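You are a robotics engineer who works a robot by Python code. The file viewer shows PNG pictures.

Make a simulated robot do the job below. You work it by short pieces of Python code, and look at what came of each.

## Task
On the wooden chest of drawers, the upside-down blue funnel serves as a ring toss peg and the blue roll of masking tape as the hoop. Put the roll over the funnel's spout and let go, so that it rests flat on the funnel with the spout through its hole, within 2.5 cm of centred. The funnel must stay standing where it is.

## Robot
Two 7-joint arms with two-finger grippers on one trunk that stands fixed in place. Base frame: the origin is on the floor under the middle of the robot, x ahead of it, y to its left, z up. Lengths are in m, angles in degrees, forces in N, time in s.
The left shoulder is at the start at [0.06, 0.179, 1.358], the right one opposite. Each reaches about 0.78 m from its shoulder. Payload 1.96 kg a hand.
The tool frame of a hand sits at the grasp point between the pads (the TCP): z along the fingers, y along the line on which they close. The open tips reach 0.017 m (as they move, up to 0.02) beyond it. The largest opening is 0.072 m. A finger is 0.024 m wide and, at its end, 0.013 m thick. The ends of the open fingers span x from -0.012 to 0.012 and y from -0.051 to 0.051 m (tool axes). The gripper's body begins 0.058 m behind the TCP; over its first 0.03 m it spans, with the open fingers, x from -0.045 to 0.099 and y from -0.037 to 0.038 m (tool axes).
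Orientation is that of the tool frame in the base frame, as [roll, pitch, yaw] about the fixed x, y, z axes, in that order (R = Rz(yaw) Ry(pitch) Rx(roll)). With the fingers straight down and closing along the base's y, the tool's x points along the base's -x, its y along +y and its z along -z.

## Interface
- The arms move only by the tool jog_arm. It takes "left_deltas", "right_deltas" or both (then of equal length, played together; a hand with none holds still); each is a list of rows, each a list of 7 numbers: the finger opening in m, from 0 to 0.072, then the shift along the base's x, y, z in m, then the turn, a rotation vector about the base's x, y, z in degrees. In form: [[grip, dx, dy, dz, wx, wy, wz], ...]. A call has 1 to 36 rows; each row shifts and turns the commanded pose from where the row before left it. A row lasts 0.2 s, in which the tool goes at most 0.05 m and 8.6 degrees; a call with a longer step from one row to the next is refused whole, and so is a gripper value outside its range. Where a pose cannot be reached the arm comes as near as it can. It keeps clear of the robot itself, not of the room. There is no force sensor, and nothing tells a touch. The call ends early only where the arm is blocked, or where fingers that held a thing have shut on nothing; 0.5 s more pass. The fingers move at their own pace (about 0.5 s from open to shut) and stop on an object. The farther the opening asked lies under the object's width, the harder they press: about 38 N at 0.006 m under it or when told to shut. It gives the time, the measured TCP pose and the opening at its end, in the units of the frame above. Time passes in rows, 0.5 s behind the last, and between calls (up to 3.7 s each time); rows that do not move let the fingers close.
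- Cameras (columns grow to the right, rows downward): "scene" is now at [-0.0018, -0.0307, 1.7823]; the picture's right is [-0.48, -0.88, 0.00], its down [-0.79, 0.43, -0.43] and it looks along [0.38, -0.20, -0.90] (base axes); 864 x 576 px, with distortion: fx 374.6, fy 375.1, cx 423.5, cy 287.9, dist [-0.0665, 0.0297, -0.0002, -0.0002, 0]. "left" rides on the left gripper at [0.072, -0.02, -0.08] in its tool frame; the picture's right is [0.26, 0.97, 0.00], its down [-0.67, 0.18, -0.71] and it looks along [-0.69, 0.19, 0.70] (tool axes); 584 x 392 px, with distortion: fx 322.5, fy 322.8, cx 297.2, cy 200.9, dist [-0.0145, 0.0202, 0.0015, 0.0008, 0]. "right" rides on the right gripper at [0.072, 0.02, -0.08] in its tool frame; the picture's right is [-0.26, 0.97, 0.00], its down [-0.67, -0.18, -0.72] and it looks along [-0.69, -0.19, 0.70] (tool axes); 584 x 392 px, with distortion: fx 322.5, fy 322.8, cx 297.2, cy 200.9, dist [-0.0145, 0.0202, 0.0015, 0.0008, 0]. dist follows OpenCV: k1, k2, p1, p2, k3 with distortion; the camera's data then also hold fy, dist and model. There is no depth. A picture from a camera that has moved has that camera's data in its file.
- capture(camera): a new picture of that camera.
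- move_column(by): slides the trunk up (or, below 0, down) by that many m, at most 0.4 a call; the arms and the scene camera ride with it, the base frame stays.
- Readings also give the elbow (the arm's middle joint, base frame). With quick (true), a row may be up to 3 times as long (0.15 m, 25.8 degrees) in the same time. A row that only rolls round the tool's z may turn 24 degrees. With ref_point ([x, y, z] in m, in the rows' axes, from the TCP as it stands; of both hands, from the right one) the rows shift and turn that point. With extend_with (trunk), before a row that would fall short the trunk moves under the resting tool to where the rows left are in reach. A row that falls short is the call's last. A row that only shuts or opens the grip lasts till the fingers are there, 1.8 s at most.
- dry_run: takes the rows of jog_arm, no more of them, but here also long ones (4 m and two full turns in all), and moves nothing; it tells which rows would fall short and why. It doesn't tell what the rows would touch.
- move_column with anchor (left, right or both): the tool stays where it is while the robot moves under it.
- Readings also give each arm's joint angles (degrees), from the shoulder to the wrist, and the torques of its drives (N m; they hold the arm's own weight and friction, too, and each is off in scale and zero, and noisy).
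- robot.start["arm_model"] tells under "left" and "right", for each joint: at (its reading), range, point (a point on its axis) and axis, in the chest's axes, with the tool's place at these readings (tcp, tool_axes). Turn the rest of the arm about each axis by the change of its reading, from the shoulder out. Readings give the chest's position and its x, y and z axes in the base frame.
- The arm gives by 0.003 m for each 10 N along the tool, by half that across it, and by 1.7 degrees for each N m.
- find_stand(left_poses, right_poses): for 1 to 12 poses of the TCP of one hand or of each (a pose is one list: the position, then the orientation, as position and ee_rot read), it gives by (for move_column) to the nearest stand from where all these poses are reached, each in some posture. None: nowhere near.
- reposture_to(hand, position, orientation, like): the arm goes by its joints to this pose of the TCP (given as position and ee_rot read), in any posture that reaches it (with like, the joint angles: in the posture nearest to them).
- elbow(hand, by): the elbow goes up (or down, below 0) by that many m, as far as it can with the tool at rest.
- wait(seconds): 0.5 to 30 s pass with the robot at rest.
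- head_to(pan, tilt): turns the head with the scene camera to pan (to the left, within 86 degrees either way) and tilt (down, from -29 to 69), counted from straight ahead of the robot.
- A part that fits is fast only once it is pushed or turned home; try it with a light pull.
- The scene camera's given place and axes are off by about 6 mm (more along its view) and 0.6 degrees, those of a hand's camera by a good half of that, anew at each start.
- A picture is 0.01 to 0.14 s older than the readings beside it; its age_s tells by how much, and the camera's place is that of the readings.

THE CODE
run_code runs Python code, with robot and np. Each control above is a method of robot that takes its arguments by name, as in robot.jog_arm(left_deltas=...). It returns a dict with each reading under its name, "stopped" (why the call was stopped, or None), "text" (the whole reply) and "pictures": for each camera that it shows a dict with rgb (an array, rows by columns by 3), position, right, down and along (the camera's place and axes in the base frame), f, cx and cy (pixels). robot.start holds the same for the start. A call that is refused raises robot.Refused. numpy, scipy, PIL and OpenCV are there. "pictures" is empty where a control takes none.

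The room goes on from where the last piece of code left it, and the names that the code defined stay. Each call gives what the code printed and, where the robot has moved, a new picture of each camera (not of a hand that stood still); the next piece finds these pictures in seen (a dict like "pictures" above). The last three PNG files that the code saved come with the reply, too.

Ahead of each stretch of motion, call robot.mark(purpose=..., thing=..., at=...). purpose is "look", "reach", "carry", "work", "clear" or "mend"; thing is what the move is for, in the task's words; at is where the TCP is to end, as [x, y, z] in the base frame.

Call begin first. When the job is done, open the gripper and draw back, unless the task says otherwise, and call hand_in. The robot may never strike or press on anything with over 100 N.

Request:
begin()

```text
The code runs in /workdir/runs/start0.
time: 0.0
left_position: [0.3736, 0.1507, 1.2866]
left_ee_rot: [180.0, -0.1, 179.9]
left_opening: 0.072
left_joint angles: [-2.9, 0.4, 2.2, 124.5, 0.0, 55.0, 5.1]
left_joint torques: [0.26, -6.59, 0.03, -5.05, 0.06, 0.02, -0.01]
left_elbow: [0.095, 0.1766, 1.6261]
right_position: [0.3781, -0.2142, 1.2402]
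right_ee_rot: [-179.9, -0.1, 179.9]
right_opening: 0.0719
right_joint angles: [11.2, 7.5, 5.1, 126.3, -1.0, 46.2, -5.6]
right_joint torques: [-0.47, -12.1, 0.2, -4.2, 0.02, 0.04, 0.0]
right_elbow: [0.1284, -0.1882, 1.6239]
trunk travel left (down, up): [-0.903, 0.087]
chest position: [0.0015, -0.0005, 1.3569]
chest axes: [[1.0, 0.0, -0.0012], [0.0, 1.0, 0.0002], [0.0012, -0.0002, 1.0]]
head pan, tilt: [-28.5, 64.6]
at 0 s; pictures: scene, right, left
```

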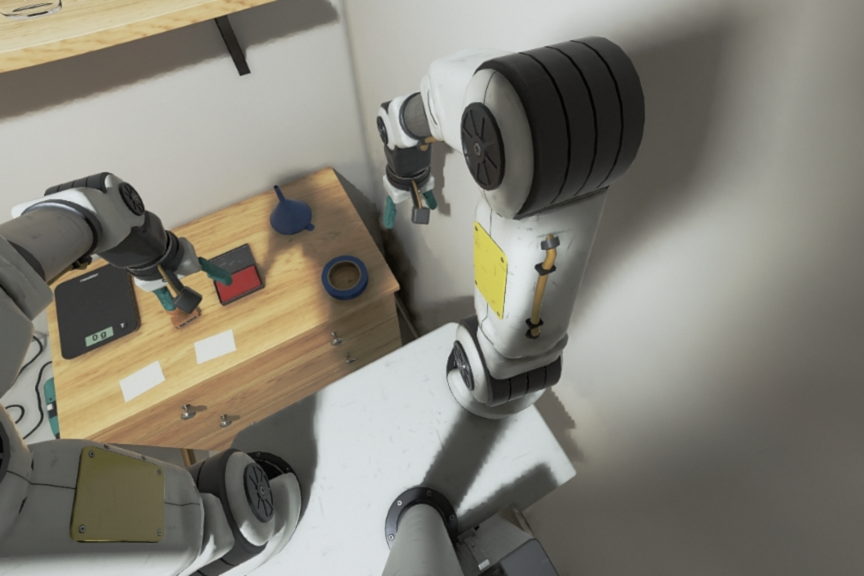

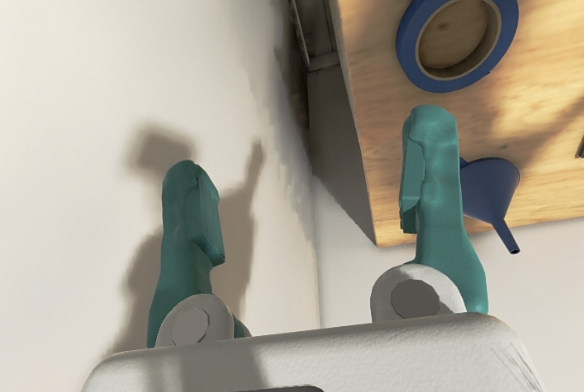

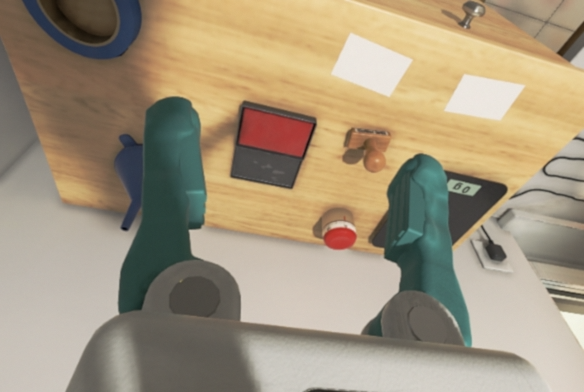

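```python
import numpy as np, cv2
from PIL import Image
S=robot.start
print(S.keys())
for k,p in S['pictures'].items():
    print(k,{a:(b if a!='rgb' else b.shape) for a,b in p.items()})
print(S['arm_model'])
def crop(p,box,s,name):
    im=Image.fromarray(p['rgb']).crop(box); im=im.resize((im.width*s,im.height*s),Image.BICUBIC); im.save(name)
P0=S['pictures']
crop(P0['scene'],(250,160,410,320),6,'a.png')
crop(P0['right'],(360,0,584,270),4,'b.png')
crop(P0['left'],(0,0,220,260),4,'c.png')
```

```text
dict_keys(['stopped', 'text', 'time', 'left_position', 'left_ee_rot', 'left_opening', 'left_joint angles', 'left_joint torques', 'left_elbow', 'right_position', 'right_ee_rot', 'right_opening', 'right_joint angles', 'right_joint torques', 'right_elbow', 'trunk travel left (down, up)', 'chest position', 'chest axes', 'head pan, tilt', 'pictures', 'arm_model'])
scene {'position': array([-0.0018, -0.0307,  1.7823]), 'right': array([-4.774e-01, -8.787e-01,  4.000e-04]), 'down': array([-0.7943,  0.4313, -0.4279]), 'along': array([ 0.3758, -0.2046, -0.9038]), 'f': 374.6, 'cx': 423.5, 'cy': 287.9, 'fy': 375.1, 'dist': array([-0.0665,  0.0297, -0.0002, -0.0002,  0.    ]), 'model': 'radial', 'age_s': 0.082, 'rgb': (576, 864, 3)}
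right {'position': array([ 0.3074, -0.1932,  1.3196]), 'right': array([ 2.614e-01,  9.652e-01, -2.000e-04]), 'down': array([ 0.6751, -0.1827,  0.7147]), 'along': array([ 0.6898, -0.187 , -0.6994]), 'f': 322.5, 'cx': 297.2, 'cy': 200.9, 'fy': 322.8, 'dist': array([-0.0145,  0.0202,  0.0015,  0.0008,  0.    ]), 'model': 'radial', 'age_s': 0.094, 'rgb': (392, 584, 3)}
left {'position': array([0.3017, 0.1308, 1.3662]), 'right': array([-2.618e-01,  9.651e-01,  7.000e-04]), 'down': array([0.6748, 0.1826, 0.7151]), 'along': array([ 0.69  ,  0.1877, -0.6991]), 'f': 322.5, 'cx': 297.2, 'cy': 200.9, 'fy': 322.8, 'dist': array([-0.0145,  0.0202,  0.0015,  0.0008,  0.    ]), 'model': 'radial', 'age_s': 0.081, 'rgb': (392, 584, 3)}
{'left': {'at': [-2.89, 0.45, 2.2, 124.53, -0.03, 55.0, 5.11], 'range': [[-129.0, 129.0], [-18.0, 155.0], [-147.0, 147.0], [2.0, 147.0], [-164.0, 164.0], [-115.0, 55.0], [-172.0, 172.0]], 'point': [[0.0584, 0.1788, -0.0996], [0.0583, 0.1788, 0.0004], [0.0588, 0.1788, 0.0814], [0.0945, 0.1757, 0.2701], [0.196, 0.1666, 0.2412], [0.3699, 0.1511, 0.1193], [0.37, 0.1511, 0.0493]], 'axis': [[-0.0012, 0.0002, 1.0], [0.0504, 0.9987, -0.0001], [-0.0065, 0.0002, -1.0], [0.0888, 0.9961, -0.0004], [-0.8169, 0.073, 0.5722], [0.0891, 0.996, 0.0], [-0.0016, 0.0001, 1.0]], 'slides': [False, False, False, False, False, False, False], 'tcp': [0.3702, 0.151, -0.0687], 'tool_axes': [[-1.0, 0.0, -0.0016], [0.0, 1.0, -0.0001], [0.0016, -0.0001, -1.0]]}, 'right': {'at': [11.25, 7.53, 5.07, 126.34, -0.97, 46.15, -5.56], 'range': [[-129.0, 129.0], [-18.0, 155.0], [-147.0, 147.0], [2.0, 147.0], [-164.0, 164.0], [-115.0, 55.0], [-172.0, 172.0]], 'point': [[0.0584, -0.1783, -0.0995], [0.0583, -0.1783, 0.0005], [0.0686, -0.1804, 0.0808], [0.1268, -0.1888, 0.2637], [0.2225, -0.1987, 0.2193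], [0.3755, -0.2137, 0.072], [0.3756, -0.2138, 0.002]], 'axis': [[0.0012, -0.0002, -1.0], [0.1951, 0.9808, 0.0001], [0.1273, -0.0254, 0.9915], [0.1084, 0.994, 0.0115], [0.7187, -0.0703, -0.6918], [0.0968, 0.9953, -0.0006], [0.0012, -0.0007, -1.0]], 'slides': [False, False, False, False, False, False, False], 'tcp': [0.3757, -0.2139, -0.116], 'tool_axes': [[-1.0, -0.0001, -0.0012], [-0.0001, 1.0, -0.0007], [0.0012, -0.0007, -1.0]]}}
at 0 s; pictures: a.png, b.png, c.png
```

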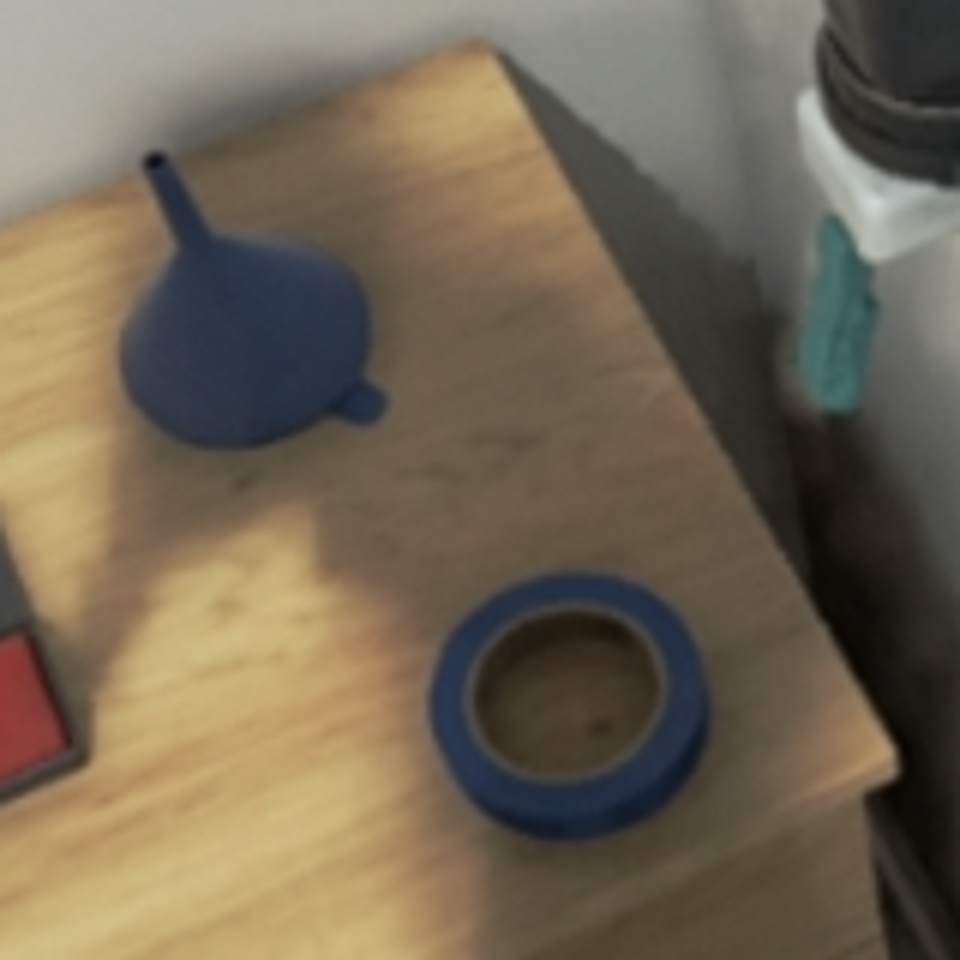

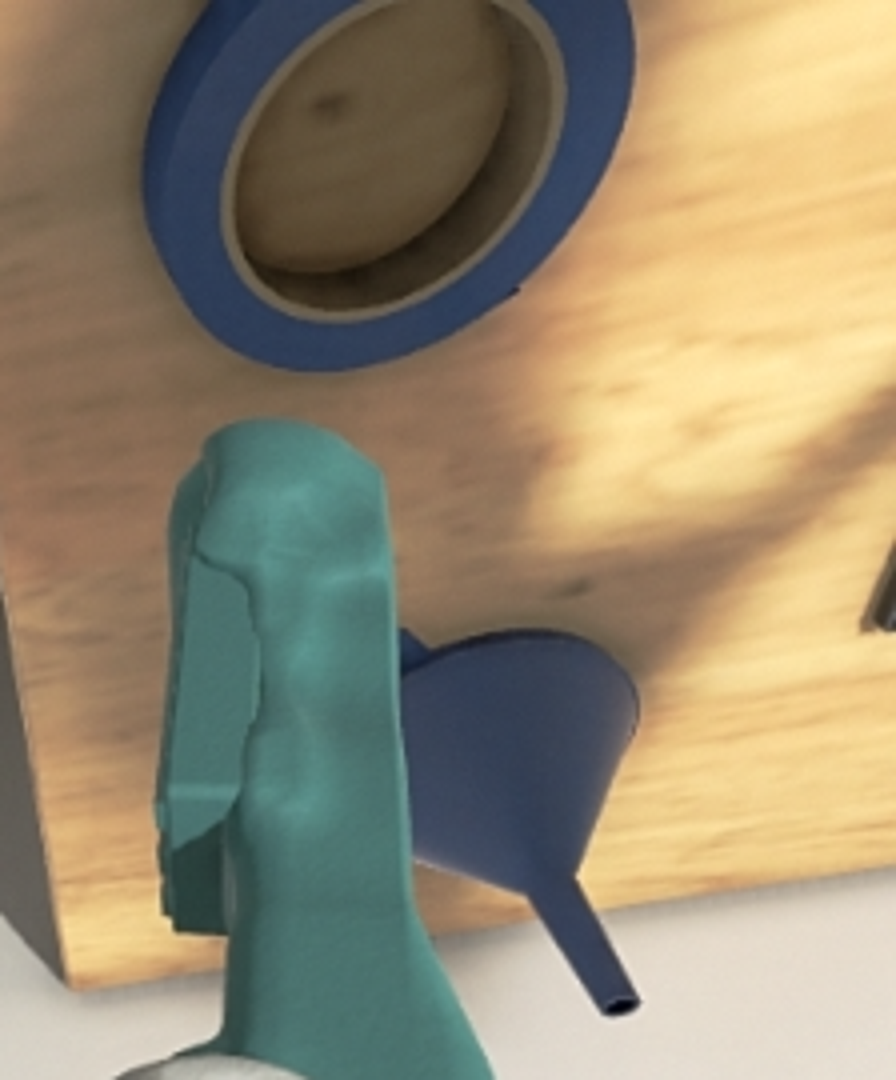

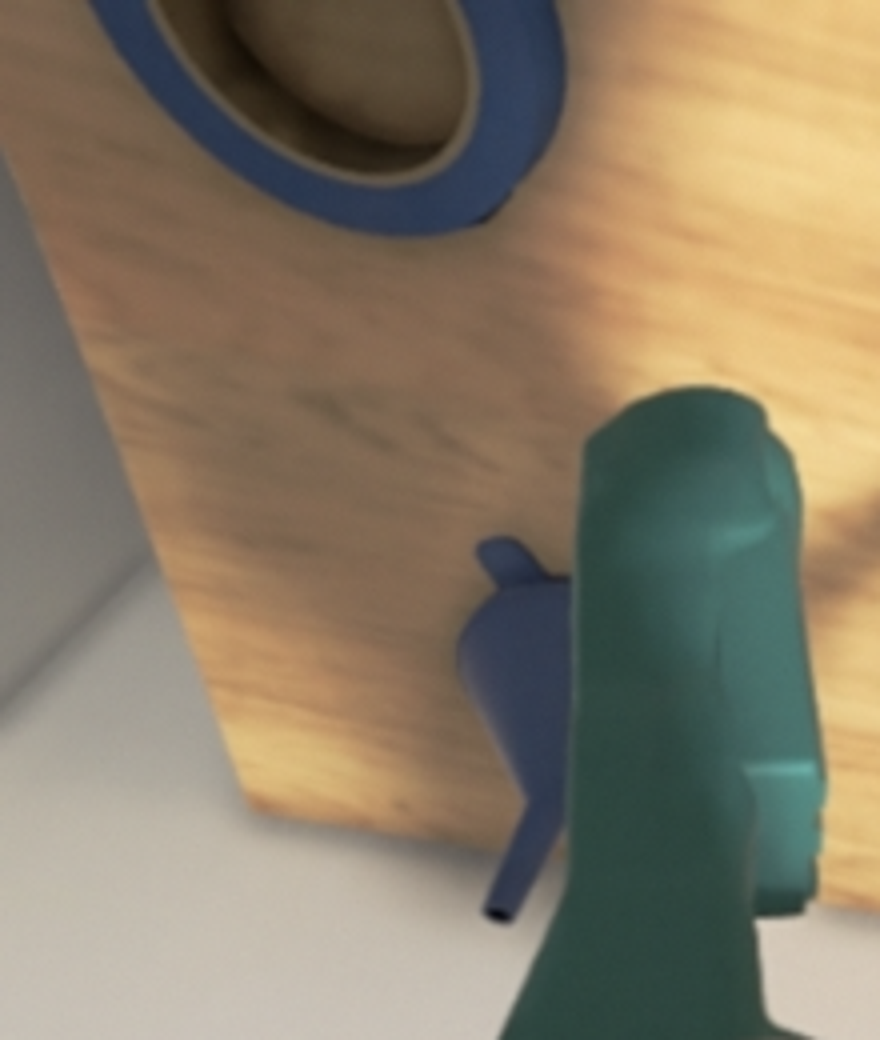

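```python
def K(p): return np.array([[p['f'],0,p['cx']],[0,p['fy'],p['cy']],[0,0,1.]])
def Rm(p): return np.array([p['right'],p['down'],p['along']]).T
def ray(p,uv):
    n=cv2.undistortPoints(np.array([[uv]],float),K(p),np.array(p['dist'],float))[0,0]
    d=Rm(p)@np.array([n[0],n[1],1]); return np.array(p['position']),d/np.linalg.norm(d)
def proj(p,X):
    X=np.atleast_2d(X); Xc=(X-p['position'])@Rm(p)
    uv,_=cv2.projectPoints(Xc,np.zeros(3),np.zeros(3),K(p),np.array(p['dist'],float)); return uv[:,0]
def tri(obs):
    A=np.zeros((3,3));b=np.zeros(3)
    for p,uv in obs:
        o,d=ray(p,uv); M=np.eye(3)-np.outer(d,d); A+=M;b+=M@o
    X=np.linalg.solve(A,b)
    return X,[np.round(proj(p,X)[0]-uv,1) for p,uv in obs]
def onz(p,uv,z):
    o,d=ray(p,uv); return o+d*(z-o[2])/d[2]
sc=lambda x,y:(250+x/6-.5,160+y/6-.5)
rc=lambda x,y:(360+x/4-.5,y/4-.5)
lc=lambda x,y:(x/4-.5,y/4-.5)
s,r,l=P0['scene'],P0['right'],P0['left']
print('tip',tri([(s,sc(154,160)),(r,rc(620,1004)),(l,lc(499,914))]))
print('tip rl',tri([(r,rc(620,1004)),(l,lc(499,914))]))
print('corner',tri([(s,sc(487,40)),(r,rc(72,990)),(l,lc(250,812))]))
print('corner rl',tri([(r,rc(72,990)),(l,lc(250,812))]))
print('knot',tri([(s,sc(600,724)),(r,rc(328,106))]))
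print('knot2',tri([(s,sc(243,484)),(r,rc(575,589))]))
print('tab',tri([(s,sc(372,408)),(l,lc(497,548))]))
print('tape end',tri([(r,rc(517,291)),(l,lc(487,218))]))
```

```text
tip (array([ 0.70593912, -0.01014692,  1.07546512]), [array([ 2.2, -1.3]), array([ 2.9, -1.4]), array([2.3, 0.7])])
tip rl (array([ 0.70660656, -0.01349879,  1.07549389]), [array([-0.1, -0.7]), array([-0.2,  0.6])])
corner (array([ 0.81914996, -0.17219233,  0.95746848]), [array([ 1.1, -1.7]), array([ 2.2, -1.7]), array([ 0.4, -0.5])])
corner rl (array([ 0.82667554, -0.17645172,  0.95394912]), [array([-0.1, -0.5]), array([-0.2,  0.5])])
knot (array([ 0.46602885, -0.0682498 ,  0.92415131]), [array([-0.3, -0.3]), array([-0.4, -0.9])])
knot2 (array([0.65374567, 0.02464217, 0.93162829]), [array([-0.4, -1.5]), array([ 0.3, -2.8])])
tab (array([ 0.62355046, -0.04032429,  0.97683609]), [array([0.1, 0.1]), array([0. , 0.2])])
tape end (array([ 0.50539841, -0.03232617,  0.97420257]), [array([ 0., -3.]), array([-0.4,  2.6])])
at 0 s; pictures: none, as the robot has not moved
```

```python
crop(s,(100,230,280,410),6,'a.png')
crop(l,(220,20,540,200),4,'b.png')
crop(r,(280,0,584,270),4,'c.png')
```

```text
at 0 s; pictures: a.png, b.png, c.png
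```

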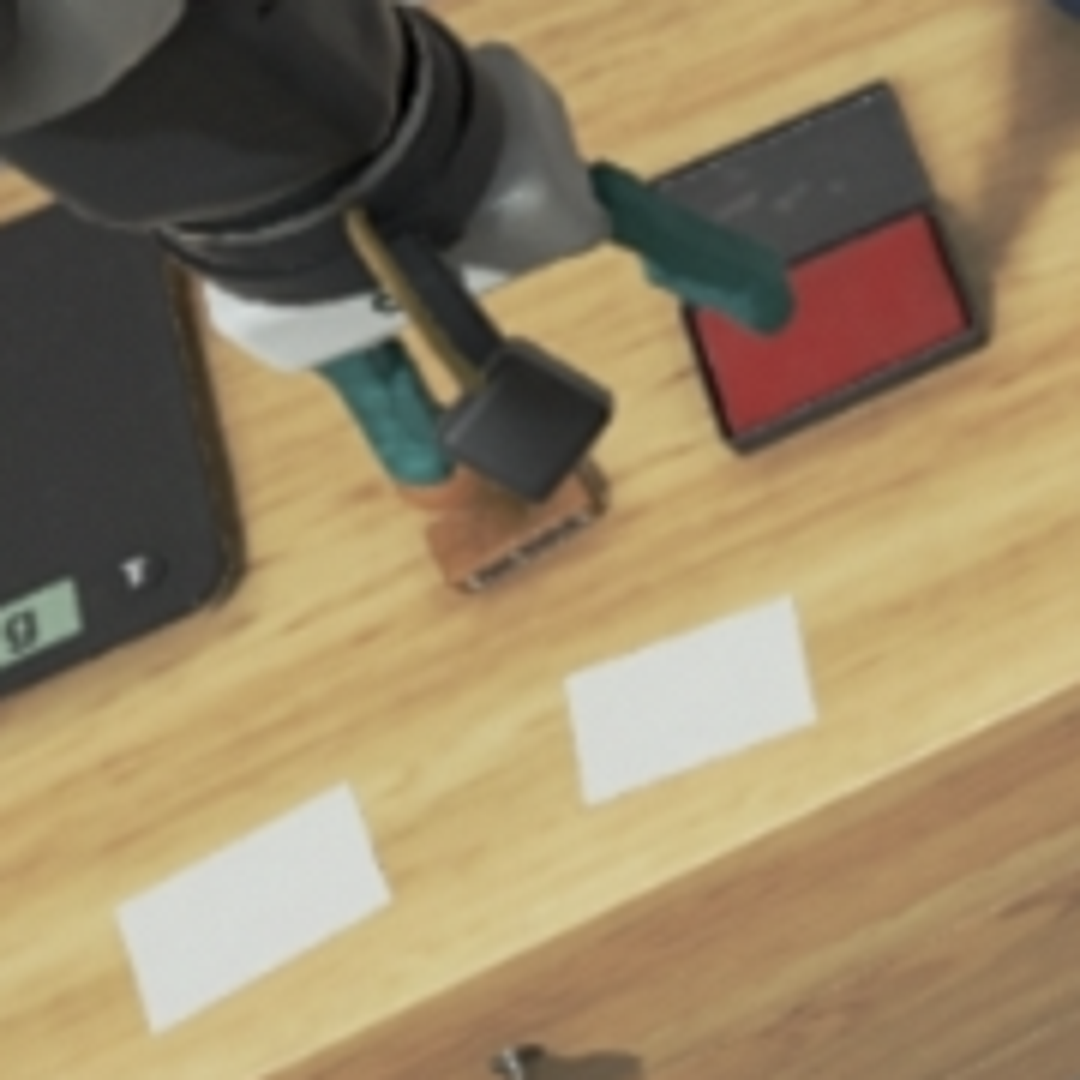

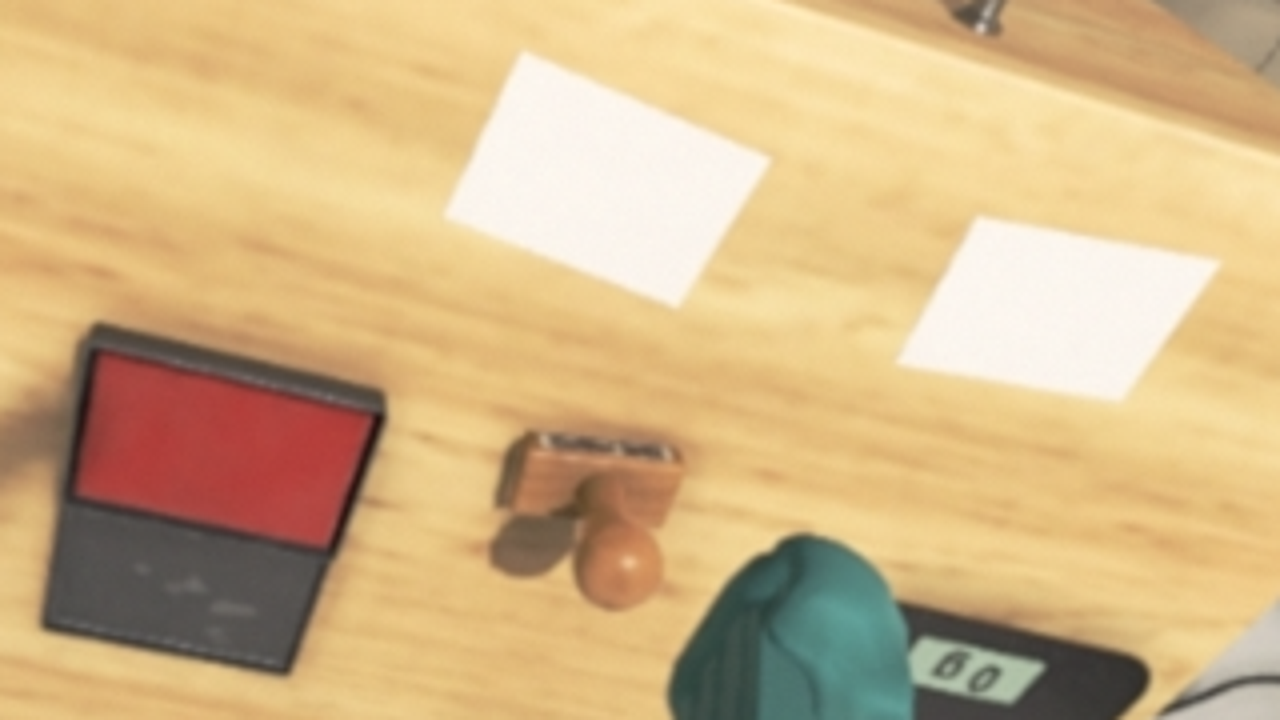

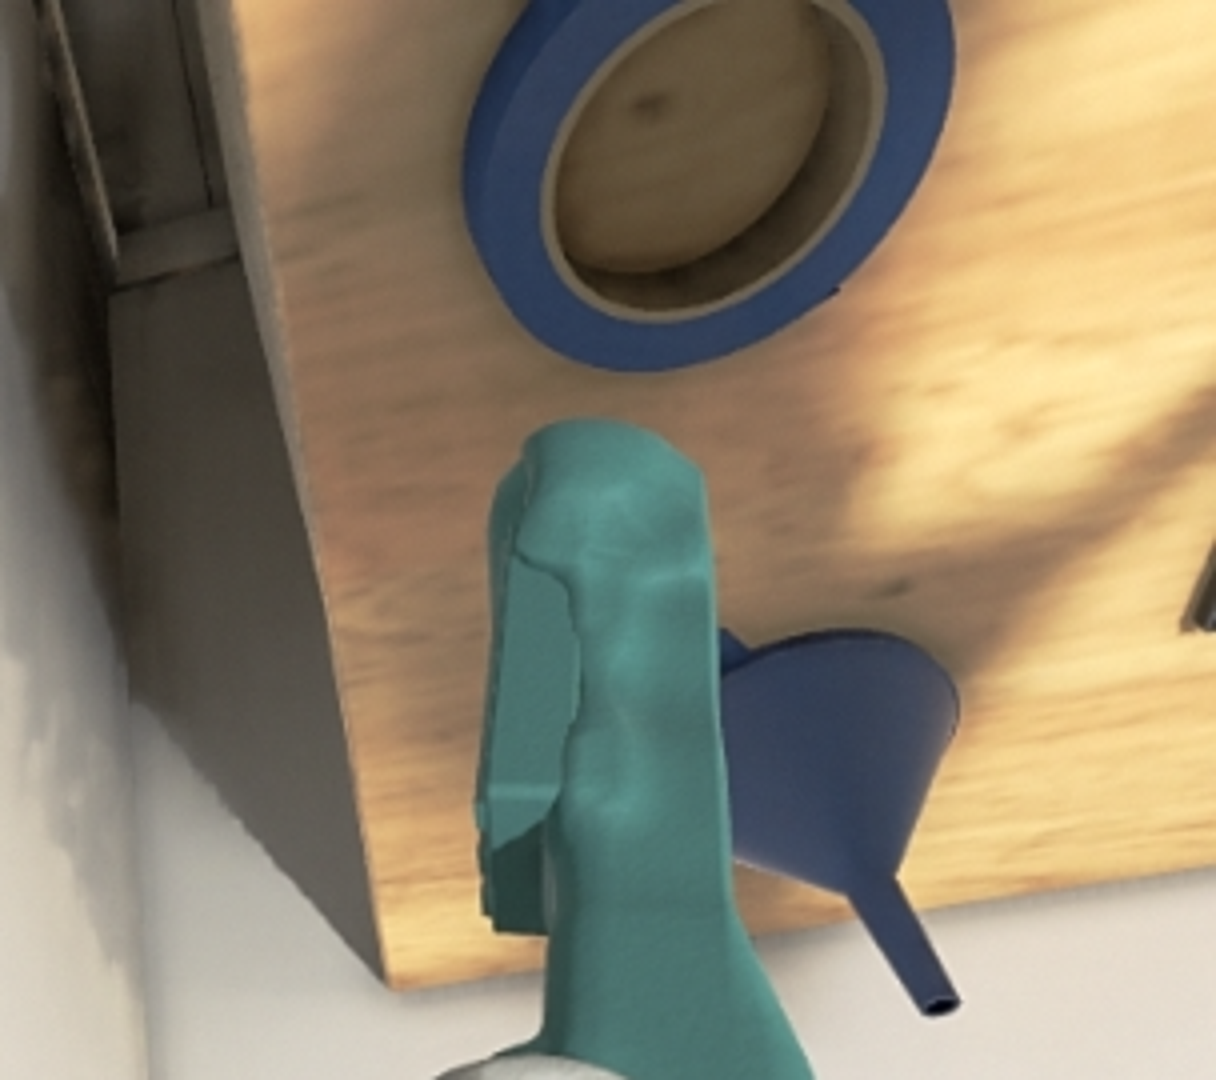

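```python
from scipy.optimize import least_squares
from scipy.spatial.transform import Rotation as Rot
sc2=lambda x,y:(100+x/6-.5,230+y/6-.5)
lc2=lambda x,y:(220+x/4-.5,20+y/4-.5)
def adj(p,v):
    q=dict(p); R=Rm(p); U,_,Vt=np.linalg.svd(R); R=U@Vt
    q['position']=np.array(p['position'])+R@v[:3]
    R2=R@Rot.from_rotvec(v[3:]).as_matrix()
    q['right'],q['down'],q['along']=R2.T; return q
# plane points
PL=[[('s',sc2(817,719)),('l',lc2(524,50))],[('s',sc2(586,806)),('l',lc2(772,158))],[('s',sc2(565,680)),('l',lc2(679,309))],[('s',sc2(791,594)),('l',lc2(443,215))],
[('s',sc2(391,901)),('l',lc2(978,215))],[('s',sc2(155,1036)),('l',lc2(1222,262))],[('s',sc2(115,910)),('l',lc2(1122,402))],[('s',sc2(346,780)),('l',lc2(896,363))],
[('s',sc(487,40)),('r',rc(72,990)),('l',lc(250,812))],[('s',sc(600,724)),('r',rc(328,106))],[('s',sc(243,484)),('r',rc(575,589))]]
FR=[[('s',sc(154,160)),('r',rc(620,1004)),('l',lc(499,914))],[('r',rc(517,291)),('l',lc(487,218))],
[('s',sc2(968,326)),('l',lc2(99,350))],[('s',sc2(733,434)),('l',lc2(372,416))],[('s',sc2(920,213)),('l',lc2(75,497))]]
# circle points: core outer edge(top), outer top, bottom inner
C_core=[('r',rc(*x)) for x in [(220,205),(245,115),(300,42),(350,8),(567,95),(545,175),(490,250),(420,303),(335,324),(270,308),(232,265),(550,25)]]+\
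 [('l',lc(*x)) for x in [(480,80),(462,145),(420,178),(370,186),(300,166),(240,124),(190,68),(150,5),(462,10)]]+\
 [('s',sc(*x)) for x in [(467,700),(570,604),(666,688),(560,785),(500,632),(640,630),(635,755),(495,762)]]
C_out=[('r',rc(*x)) for x in [(330,372),(240,350),(430,347),(560,240),(610,160),(635,60)]]+[('l',lc(*x)) for x in [(400,237),(300,212),(210,152),(140,75),(92,5)]]+[('s',sc(*x)) for x in [(570,570),(490,594),(650,590)]]
C_bot=[('r',rc(*x)) for x in [(320,272),(400,246),(465,187),(505,100),(262,260)]]
C_in=[('r',rc(*x)) for x in [(234,205),(335,311),(420,289),(485,237),(535,165),(553,95),(275,295)]]+[('l',lc(*x)) for x in [(468,80),(375,174),(300,153),(245,113),(195,58)]]
C_obot=[('s',sc(*x)) for x in [(570,839),(650,812),(500,820)]]+[('r',rc(*x)) for x in [(143,170),(165,75),(205,5)]]+[('l',lc(*x)) for x in [(566,70),(555,5)]]
def circ_res(cams,pts,c,z,R):
    out=[]
    for k,uv in pts:
        X=onz(cams[k],uv,z); d=X[:2]-c; n=np.linalg.norm(d)
        Y=np.r_[c+d/n*R,z]; t=np.r_[-d[1],d[0],0]/n
        a,b=proj(cams[k],np.array([Y,Y+1e-4*t])); tt=(b-a)/np.linalg.norm(b-a); e=np.array(uv)-a
        out.append(e[0]*tt[1]-e[1]*tt[0])
    return out
def unpack(x):
    return {'s':adj(s,x[:6]),'r':adj(r,x[6:12]),'l':adj(l,x[12:18])}
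def res(x):
    cams=unpack(x); zt=x[18]; c=x[19:21]; h,Rc,Ro,Ri=x[21:25]
    o=list(x[:6]/np.array([.004,.004,.007,.007,.007,.007]))+list(x[6:12]/np.array([.002,.002,.004,.004,.004,.004]))+list(x[12:18]/np.array([.002,.002,.004,.004,.004,.004]))
    i=25
    for f in PL:
        X=np.r_[x[i:i+2],zt]; i+=2
        for k,uv in f: o+=list((proj(cams[k],X)[0]-uv)/.5)
    for f in FR:
        X=x[i:i+3]; i+=3
        for k,uv in f: o+=list((proj(cams[k],X)[0]-uv)/.5)
    for pts,z,R in [(C_core,zt+h,Rc),(C_out,zt+h,Ro),(C_bot,zt,Ri),(C_in,zt+h,Ri),(C_obot,zt,Ro)]:
        o+=list(np.array(circ_res(cams,pts,c,z,R))/.6)
    return np.array(o)
c0={'s':s,'r':r,'l':l}
x0=np.r_[np.zeros(18),.95,.46,-.07,.025,.04,.055,.038,np.concatenate([onz(c0[f[-1][0]],f[-1][1],.95)[:2] for f in PL]),np.concatenate([tri([(c0[k],uv) for k,uv in f])[0] for f in FR])]
sol=least_squares(res,x0,loss='soft_l1',x_scale=0.01)
x=sol.x; np.set_printoptions(precision=4,suppress=True,linewidth=160)
cov=np.linalg.inv(sol.jac.T@sol.jac); sd=np.sqrt(np.diag(cov))
print(x[:18].reshape(3,6)); print(x[18:25],sd[18:25]); print(x[25:25+2*len(PL)].reshape(-1,2)); print(x[25+2*len(PL):].reshape(-1,3)); print(np.round(res(x),1))
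cams=unpack(x); X1=x.copy()
```

```text
[[ 0.0007  0.0002  0.0039  0.0083  0.0046 -0.0008]
 [-0.0005 -0.0017 -0.0018  0.0004  0.0004  0.0003]
 [-0.      0.0026  0.0014  0.0018  0.0019 -0.0007]]
[ 0.9507  0.4624 -0.0685  0.0246  0.041   0.0555  0.0376] [0.0054 0.0038 0.0019 0.0008 0.0004 0.0006 0.0004]
[[ 0.4166  0.2291]
 [ 0.4256  0.3177]
 [ 0.4804  0.3128]
 [ 0.471   0.2228]
 [ 0.4245  0.3926]
 [ 0.4168  0.4817]
 [ 0.4712  0.487 ]
 [ 0.4793  0.398 ]
 [ 0.8303 -0.176 ]
 [ 0.4539 -0.0757]
 [ 0.6391  0.0149]]
[[ 0.7085 -0.0118  1.0746]
 [ 0.5061 -0.0312  0.9733]
 [ 0.5409  0.1212  0.9655]
 [ 0.5369  0.2181  0.9722]
 [ 0.6005  0.1219  0.9696]]
[ 0.2  0.1  0.6  1.2  0.7 -0.1 -0.2 -0.8 -0.4  0.1  0.1  0.1 -0.   1.3  0.3  0.4  0.5 -0.2 -0.3  0.6 -0.3  0.1 -0.   0.1 -0.1  0.  -0.4 -0.7  0.  -0.4  0.4
  0.3  0.1  0.2  0.2  0.2  0.   0.2 -0.2 -0.5  0.1 -0.2  0.1 -0.2  0.1 -0.   0.5  0.3  0.1  0.4 -1.3 -0.8 -0.1  0.  -0.1 -0.8  0.3  0.7  0.1  0.2  0.3 -0.3
  0.2 -0.   0.3  0.8 -0.   1.   0.2 -0.3 -0.1 -1.4 -0.3  1.7  0.1  0.7 -0.2  0.3  0.1 -0.4  0.2 -0.1 -0.2 -0.5  0.1 -0.3  0.2  0.  -0.7  0.3 -0.3  0.2  0.4
 -0.7 -0.7 -0.9 -0.2 -0.5  0.1  1.4  1.  -0.5 -1.  -0.1  1.   0.4  0.2  0.7  0.6  0.3 -1.   0.7  1.1 -0.8 -0.2 -0.3  1.5 -0.9  0.4  0.  -0.4 -0.3 -0.7 -0.
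  1.1 -0.2 -0.4 -0.9 -0.1 -0.  -0.3  0.   0.4  0.5  0.3 -0.3  0.1  1.2  0.5 -1.  -1.1 -0.4 -0.4 -0.5  0.6  0.8  0.3  0.6  1.   0.4 -0.1 -0.8  0.2  0.4]
at 0 s; pictures: none, as the robot has not moved
```

```python
def sil_res(p,uv,c,z0,r0,z1,r1):
    # signed min distance of ray to a cone frustum
    o,d=ray(p,uv); zs=np.linspace(z0,z1,60); rs=np.linspace(r0,r1,60)
    X=o+np.outer((zs-o[2])/d[2],d)
    return np.min(np.linalg.norm(X[:,:2]-c,axis=1)-rs)
F=[('s',sc(*a)) for a in [(120,350),(135,400),(175,436),(235,449),(290,435),(325,414),(371,320),(355,277),(310,246),(260,233),(150,297),(176,258),(160,205),(190,195)]]+\
[('r',rc(*a)) for a in [(440,648),(480,635),(540,628),(590,641),(625,670),(640,712),(620,775),(595,835),(578,877),(420,858),(470,878),(525,893),(560,950),(610,940),(598,1005),(638,997)]]+\
[('l',lc(*a)) for a in [(457,655),(468,615),(555,576),(470,705),(500,755),(526,798),(505,855),(540,868)]]
def fres(y,cams,F,zt):
    c=y[:2]; R0,hr,hn,rn,rt=y[2:7]
    o=[]
    for k,uv in F:
        p=cams[k]
        o.append(min(sil_res(p,uv,c,zt,R0,zt+hr,R0),sil_res(p,uv,c,zt+hr,R0,zt+hn,rn),sil_res(p,uv,c,zt+hn,rn,1.0746,rt)))
    return np.array(o)*1000
so=least_squares(fres,[.7085,-.012,.055,.004,.07,.008,.005],args=(cams,F,X1[18]),x_scale=.01)
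print(so.x,np.round(so.fun,1))
for nm,uv in [('front right',sc(895,755)),('front l',(60,437))]: print(nm,onz(cams['s'],uv,.9507))
# wall on the right: floor corner & shelf
print('shelf bracket bottom ray',ray(cams['s'],(245,73)))
for uv in [(245,73),(222,18),(0,72),(275,0)]:
    o,d=ray(cams['s'],uv); print(uv,o+d*(0.85-o[0])/d[0])
o,d=ray(cams['s'],(350,50)); print('room corner',o+d*(0.85-o[0])/d[0])
o,d=ray(cams['r'],(316,260)); print('room corner',o+d*(0.85-o[0])/d[0])
```

```text
[ 0.7072 -0.0123  0.0553  0.0093  0.0708  0.0084  0.0054] [ 0.7  0.4 -0.6 -0.4 -1.5 -1.7 -0.1  0.8 -0.1  2.2 -3.4 -2.  -0.1 -0.5 -0.7 -0.3  0.5  0.1  0.9  0.6  1.2  1.5  0.4 -1.6  0.8 -0.1  0.5  0.5 -0.1  0.3  0.4
  2.1 -0.3  0.9  0.1 -0.6 -0.8 -0.1]
front right [ 0.3841 -0.1767  0.9507]
front l [0.4077 0.6162 0.9507]
shelf bracket bottom ray (array([-0.0008, -0.032 ,  1.7787]), array([ 0.8582, -0.0274, -0.5126]))
(245, 73) [ 0.85   -0.0592  1.2704]
(222, 18) [ 0.85   -0.0614  1.3806]
(0, 72) [0.85   0.3038 1.3854]
(275, 0) [ 0.85   -0.1681  1.3857]
room corner [ 0.85   -0.3021  1.2476]
room corner [ 0.85   -0.3008  0.9453]
at 0 s; pictures: none, as the robot has not moved
```

```python
R0=np.diag([-1.,1,-1])
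def Rtool(th,yaw): return Rot.from_euler('z',yaw,degrees=True).as_matrix()@Rot.from_euler('y',-th,degrees=True).as_matrix()@R0
def eul(R): return Rot.from_matrix(R).as_euler('xyz',degrees=True)
def Rof(e): return Rot.from_euler('xyz',e,degrees=True).as_matrix()
print(Rtool(35,0))
cr=np.array([.4624,-.0685]); cf=np.array([.7078,-.012])
for th in [20,25,30,35,40,45]:
  for yaw in [0,-10]:
    R=Rtool(th,yaw); yv=R[:2,1]
    poses=[list(np.r_[cr-.046*yv,.982,eul(R)]),list(np.r_[cf-.046*yv,1.125,eul(R)]),list(np.r_[cf-.046*yv,1.02,eul(R)])]
    poses=[[float(a) for a in p] for p in poses]
    o=robot.find_stand(right_poses=poses); print(th,yaw,o['text'][:200])
crop(r,(130,90,500,350),3,'a.png')
crop(l,(100,80,480,350),3,'b.png')
crop(s,(365,150,455,240),10,'c.png')
```

```text
[[-0.8192  0.      0.5736]
 [ 0.      1.      0.    ]
 [-0.5736  0.     -0.8192]]
20 0 by: None
20 -10 by: None
25 0 by: None
25 -10 by: None
30 0 by: None
30 -10 by: None
35 0 by: None
35 -10 by: None
40 0 by: -0.1
40 -10 by: -0.1
45 0 by: -0.1
45 -10 by: -0.1
at 0 s; pictures: scene, a.png, b.png, c.png
```

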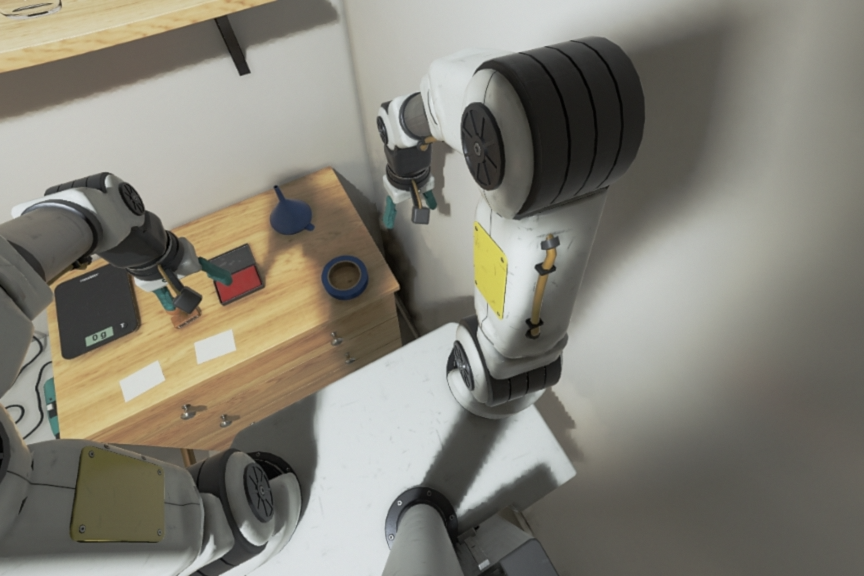

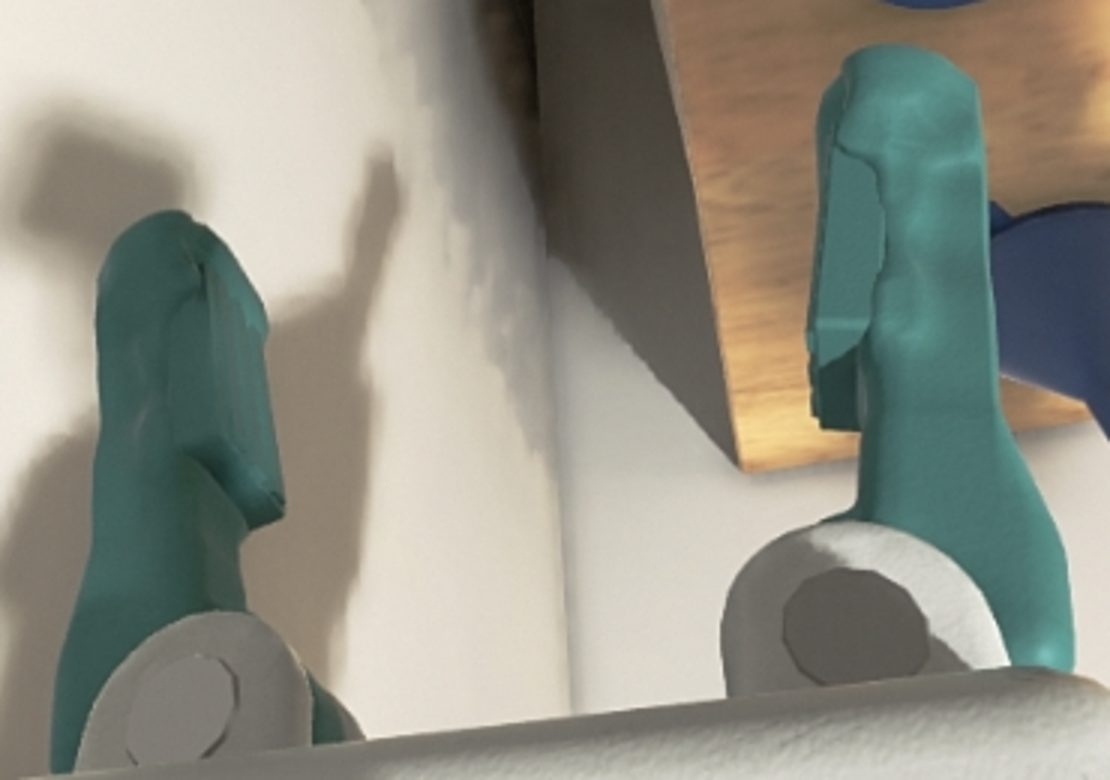

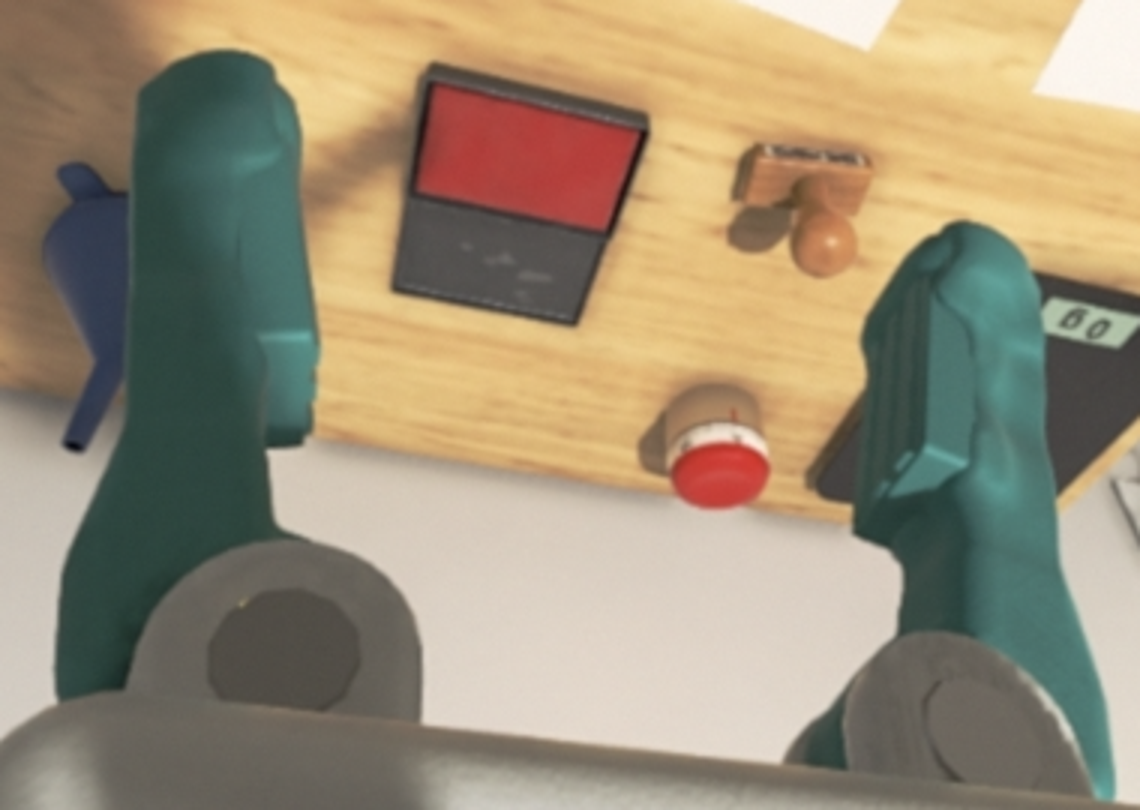

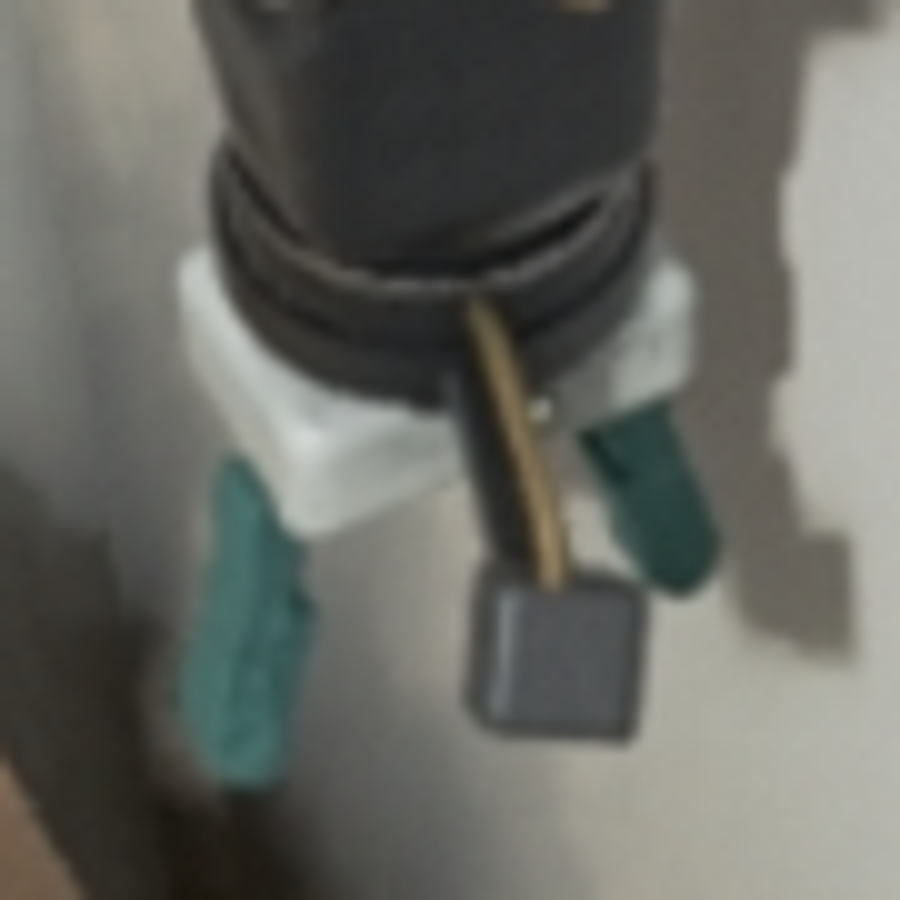

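```python
am=S['arm_model']['right']; pts=np.array(am['point'])
print(np.linalg.norm(pts[3]-pts[1]),np.linalg.norm(pts[5]-pts[3]),np.linalg.norm(np.array(am['tcp'])-pts[5]))
for th in [33,35,37,38,40]:
  for yaw in [5,0,-5,-10]:
    R=Rtool(th,yaw); yv=R[:2,1]
    poses=[np.r_[cr-.046*yv,.982,eul(R)],np.r_[cf-.046*yv,1.115,eul(R)],np.r_[cf-.046*yv,1.02,eul(R)]]
    for p in poses: p[0]-=.005
    poses=[[float(a) for a in p] for p in poses]
    print(th,yaw,[robot.find_stand(right_poses=[p])['text'] for p in poses],robot.find_stand(right_poses=poses)['text'])
p0=np.array(S['right_position']); Rc=Rof(S['right_ee_rot'])
rv=Rot.from_matrix(Rtool(40,0)@Rc.T).as_rotvec(degrees=True)
d=np.array([.457,-.1145,1.03])-p0
o=robot.dry_run(right_deltas=[[.045,*d,*rv],[.045,0,0,-.048,0,0,0],[0,0,0,.13,0,0,0],[0,.245,.056,0,0,0,0],[0,0,0,-.09,0,0,0]])
print(o['text'])
```

```text
0.27217042455050106 0.31499299992222046 0.18800021276583706
33 5 ['by: 0.0', 'by: -0.1', 'by: -0.2'] by: None
33 0 ['by: 0.0', 'by: -0.1', 'by: -0.2'] by: None
33 -5 ['by: 0.0', 'by: -0.1', 'by: -0.2'] by: None
33 -10 ['by: 0.0', 'by: -0.1', 'by: -0.2'] by: -0.1
35 5 ['by: 0.0', 'by: -0.1', 'by: -0.2'] by: -0.1
35 0 ['by: 0.0', 'by: -0.1', 'by: -0.2'] by: -0.1
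35 -5 ['by: 0.0', 'by: -0.1', 'by: -0.2'] by: -0.1
35 -10 ['by: 0.0', 'by: -0.1', 'by: -0.2'] by: -0.1
37 5 ['by: 0.0', 'by: -0.1', 'by: -0.2'] by: -0.1
37 0 ['by: 0.0', 'by: -0.1', 'by: -0.2'] by: -0.1
37 -5 ['by: 0.0', 'by: -0.1', 'by: -0.2'] by: -0.1
37 -10 ['by: 0.0', 'by: -0.1', 'by: -0.2'] by: -0.1
38 5 ['by: 0.0', 'by: -0.1', 'by: -0.2'] by: -0.1
38 0 ['by: 0.0', 'by: -0.1', 'by: -0.2'] by: -0.1
38 -5 ['by: 0.0', 'by: -0.1', 'by: -0.2'] by: -0.1
38 -10 ['by: 0.0', 'by: -0.1', 'by: -0.2'] by: -0.1
40 5 ['by: 0.0', 'by: -0.1', 'by: -0.2'] by: -0.1
40 0 ['by: 0.0', 'by: -0.1', 'by: -0.2'] by: -0.1
40 -5 ['by: 0.0', 'by: -0.1', 'by: -0.2'] by: -0.1
40 -10 ['by: 0.0', 'by: -0.1', 'by: -0.2'] by: -0.1
every row is in reach
at 0 s; pictures: scene
```

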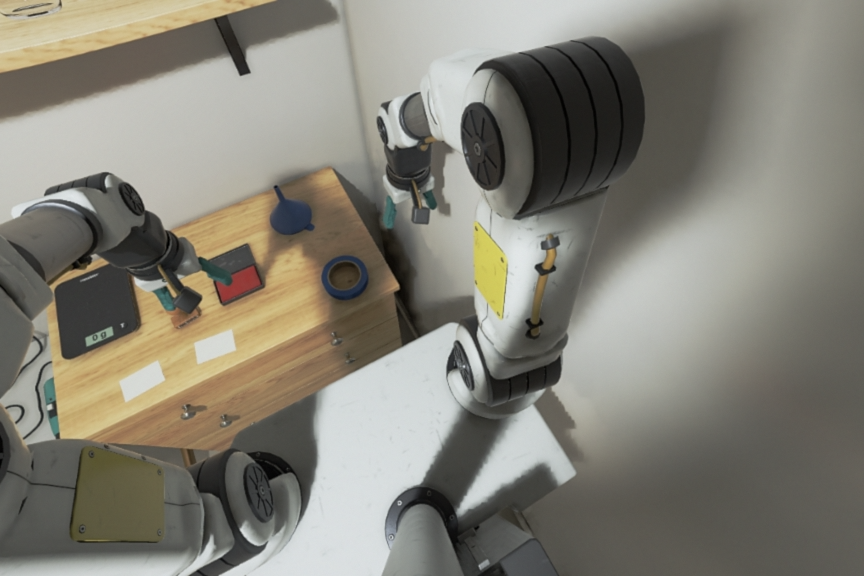

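```python
TH=36; RT=Rtool(TH,0)
def ease(n):
    t=np.linspace(0,1,n+1); return t*t*(3-2*t)
def rows_line(d,rv,g0,g1,n):
    e=ease(n); return [[float(g0+(g1-g0)*e[i+1]),*map(float,np.array(d)*(e[i+1]-e[i])),*map(float,np.array(rv)*(e[i+1]-e[i]))] for i in range(n)]
pre=np.array([.457,-.1145,1.025])
robot.mark(purpose='reach',thing='blue roll of masking tape',at=[.457,-.1145,.981])
o1=robot.move_column(by=-0.1); print(o1['text'])
P1={k:robot.capture(camera=k)['pictures'][k] for k in ['scene','right','left']}
p0=np.array(o1['right_position']); Rc=Rof(o1['right_ee_rot'])
rows=rows_line(pre-p0,Rot.from_matrix(RT@Rc.T).as_rotvec(degrees=True),.072,.05,9)
dr=robot.dry_run(right_deltas=rows); print(dr['text'])
if 'every row' in dr['text'] and not o1['stopped']:
    o2=robot.jog_arm(right_deltas=rows); print(o2['text'])
Image.fromarray(P1['right']['rgb']).save('a.png'); Image.fromarray(P1['left']['rgb']).save('b.png')
```

```text
time: 1.8
left_position: [0.3743, 0.1516, 1.1879]
left_ee_rot: [180.0, -0.2, 179.9]
left_opening: 0.072
left_joint angles: [-4.0, 0.5, 1.0, 124.4, 0.0, 55.2, 5.0]
left_joint torques: [0.36, -5.75, -0.03, -5.51, 0.03, -0.06, -0.01]
left_elbow: [0.0977, 0.1765, 1.5253]
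right_position: [0.379, -0.2138, 1.1401]
right_ee_rot: [-179.9, -0.1, 179.9]
right_opening: 0.0719
right_joint angles: [11.1, 7.6, 5.0, 126.2, -1.0, 46.3, -5.5]
right_joint torques: [-0.69, -10.89, -0.04, -4.55, -0.08, -0.01, 0.05]
right_elbow: [0.1316, -0.1877, 1.5193]
trunk travel left (down, up): [-0.803, 0.187]
chest position: [0.0003, -0.0, 1.2569]
chest axes: [[1.0, 0.0, -0.0009], [0.0, 1.0, 0.0002], [0.0009, -0.0002, 1.0]]
head pan, tilt: [-28.5, 64.6]
every row is in reach
time: 4.6
left_position: [0.3746, 0.152, 1.1875]
left_ee_rot: [180.0, -0.2, 179.9]
left_opening: 0.072
left_joint angles: [-4.0, 0.4, 1.0, 124.5, 0.0, 55.1, 5.0]
left_joint torques: [0.19, -6.17, 0.04, -5.24, 0.07, 0.03, 0.01]
left_elbow: [0.0964, 0.1746, 1.5247]
right_position: [0.456, -0.1142, 1.0256]
right_ee_rot: [180.0, 35.8, -179.7]
right_opening: 0.0498
right_joint angles: [-34.9, 34.0, -22.3, 132.2, -2.7, -18.5, 22.3]
right_joint torques: [-0.79, -14.87, -1.02, -2.02, 0.15, -0.39, 0.01]
right_elbow: [0.2143, -0.0854, 1.4645]
right joints allow a turn about the tool's z of: [300.0, -200.0]
trunk travel left (down, up): [-0.803, 0.187]
chest position: [0.0006, 0.0002, 1.2579]
chest axes: [[1.0, 0.0, -0.0014], [0.0, 1.0, -0.0002], [0.0014, 0.0002, 1.0]]
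head pan, tilt: [-28.5, 64.6]
at 5 s; pictures: scene, right, left, a.png, b.png
```

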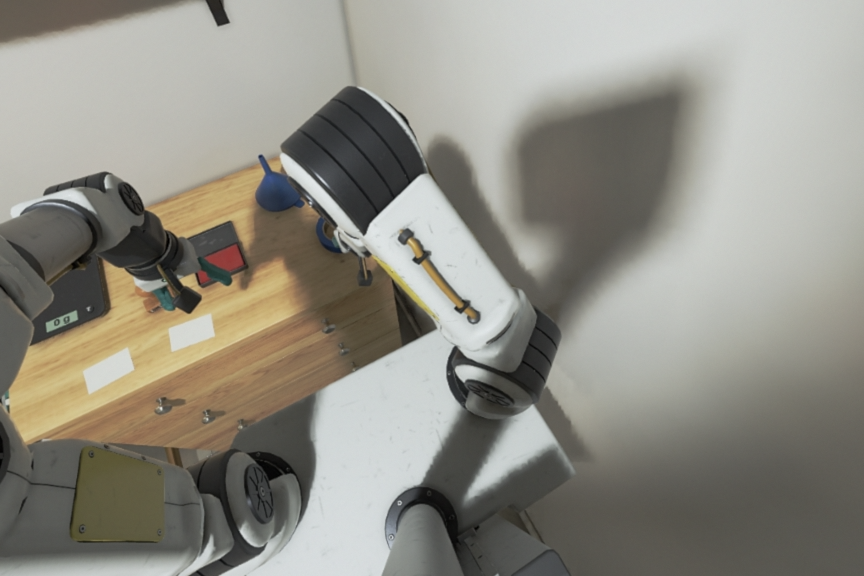

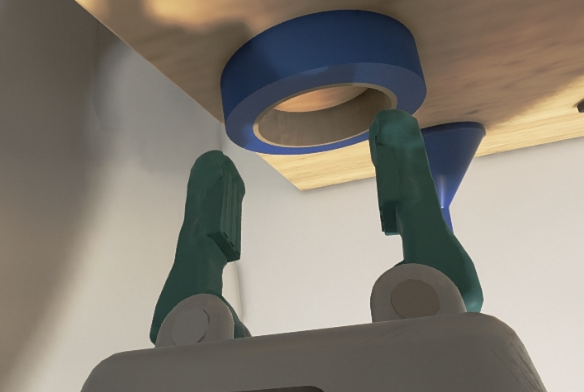

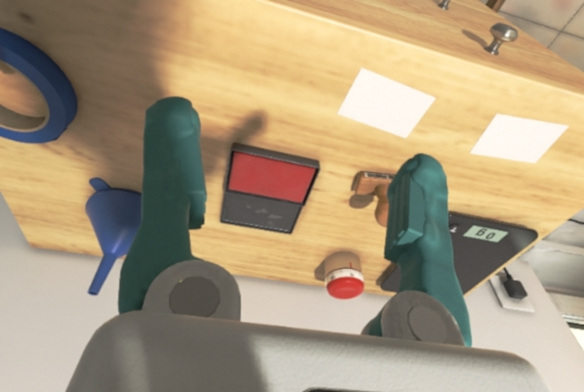

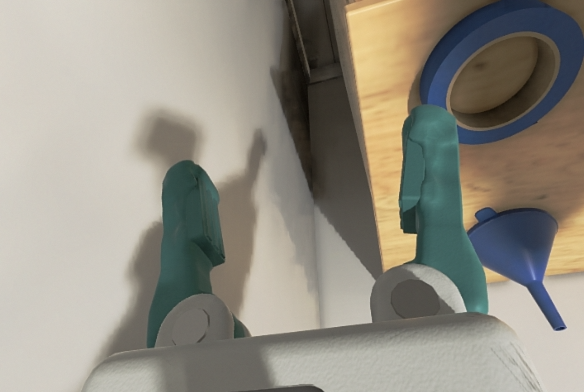

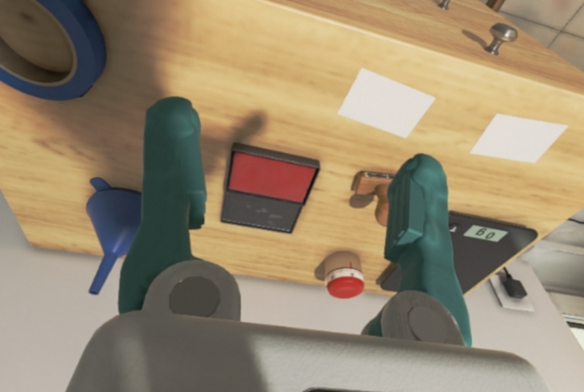

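```python
P2=dict(seen)
VV={'scene':X1[:6],'right':X1[6:12],'left':X1[12:18]}
def circ(c,z,R,n=90):
    a=np.linspace(0,2*np.pi,n); return np.c_[c[0]+R*np.cos(a),c[1]+R*np.sin(a),np.full(n,z)]
def overlay(p,k,curves,box,sz,name):
    q=adj(p,VV[k]); im=np.array(Image.fromarray(p['rgb']).crop(box).resize(((box[2]-box[0])*sz,(box[3]-box[1])*sz),Image.BICUBIC))
    for C in curves:
        C=C[((C-q['position'])@q['along'])>.01]
        if len(C)==0: continue
        for u in (proj(q,C)+.5-box[:2])*sz:
            if abs(u).max()<5000: cv2.circle(im,(int(u[0]),int(u[1])),1,(255,0,0),-1)
    Image.fromarray(im).save(name)
old=[circ(cr,.9753,.0555),circ(cr,.9753,.041),circ(cr,.9507,.0555),circ(cf,.9507,.0553),circ(cf,1.0746,.0054)]
overlay(P2['right'],'right',old,(200,0,520,240),4,'a.png')
overlay(P1['right'],'right',old,(384,0,584,340),4,'b.png')
overlay(P2['left'],'left',old,(0,0,200,310),4,'c.png')
```

```text
at 5 s; pictures: a.png, b.png, c.png
```

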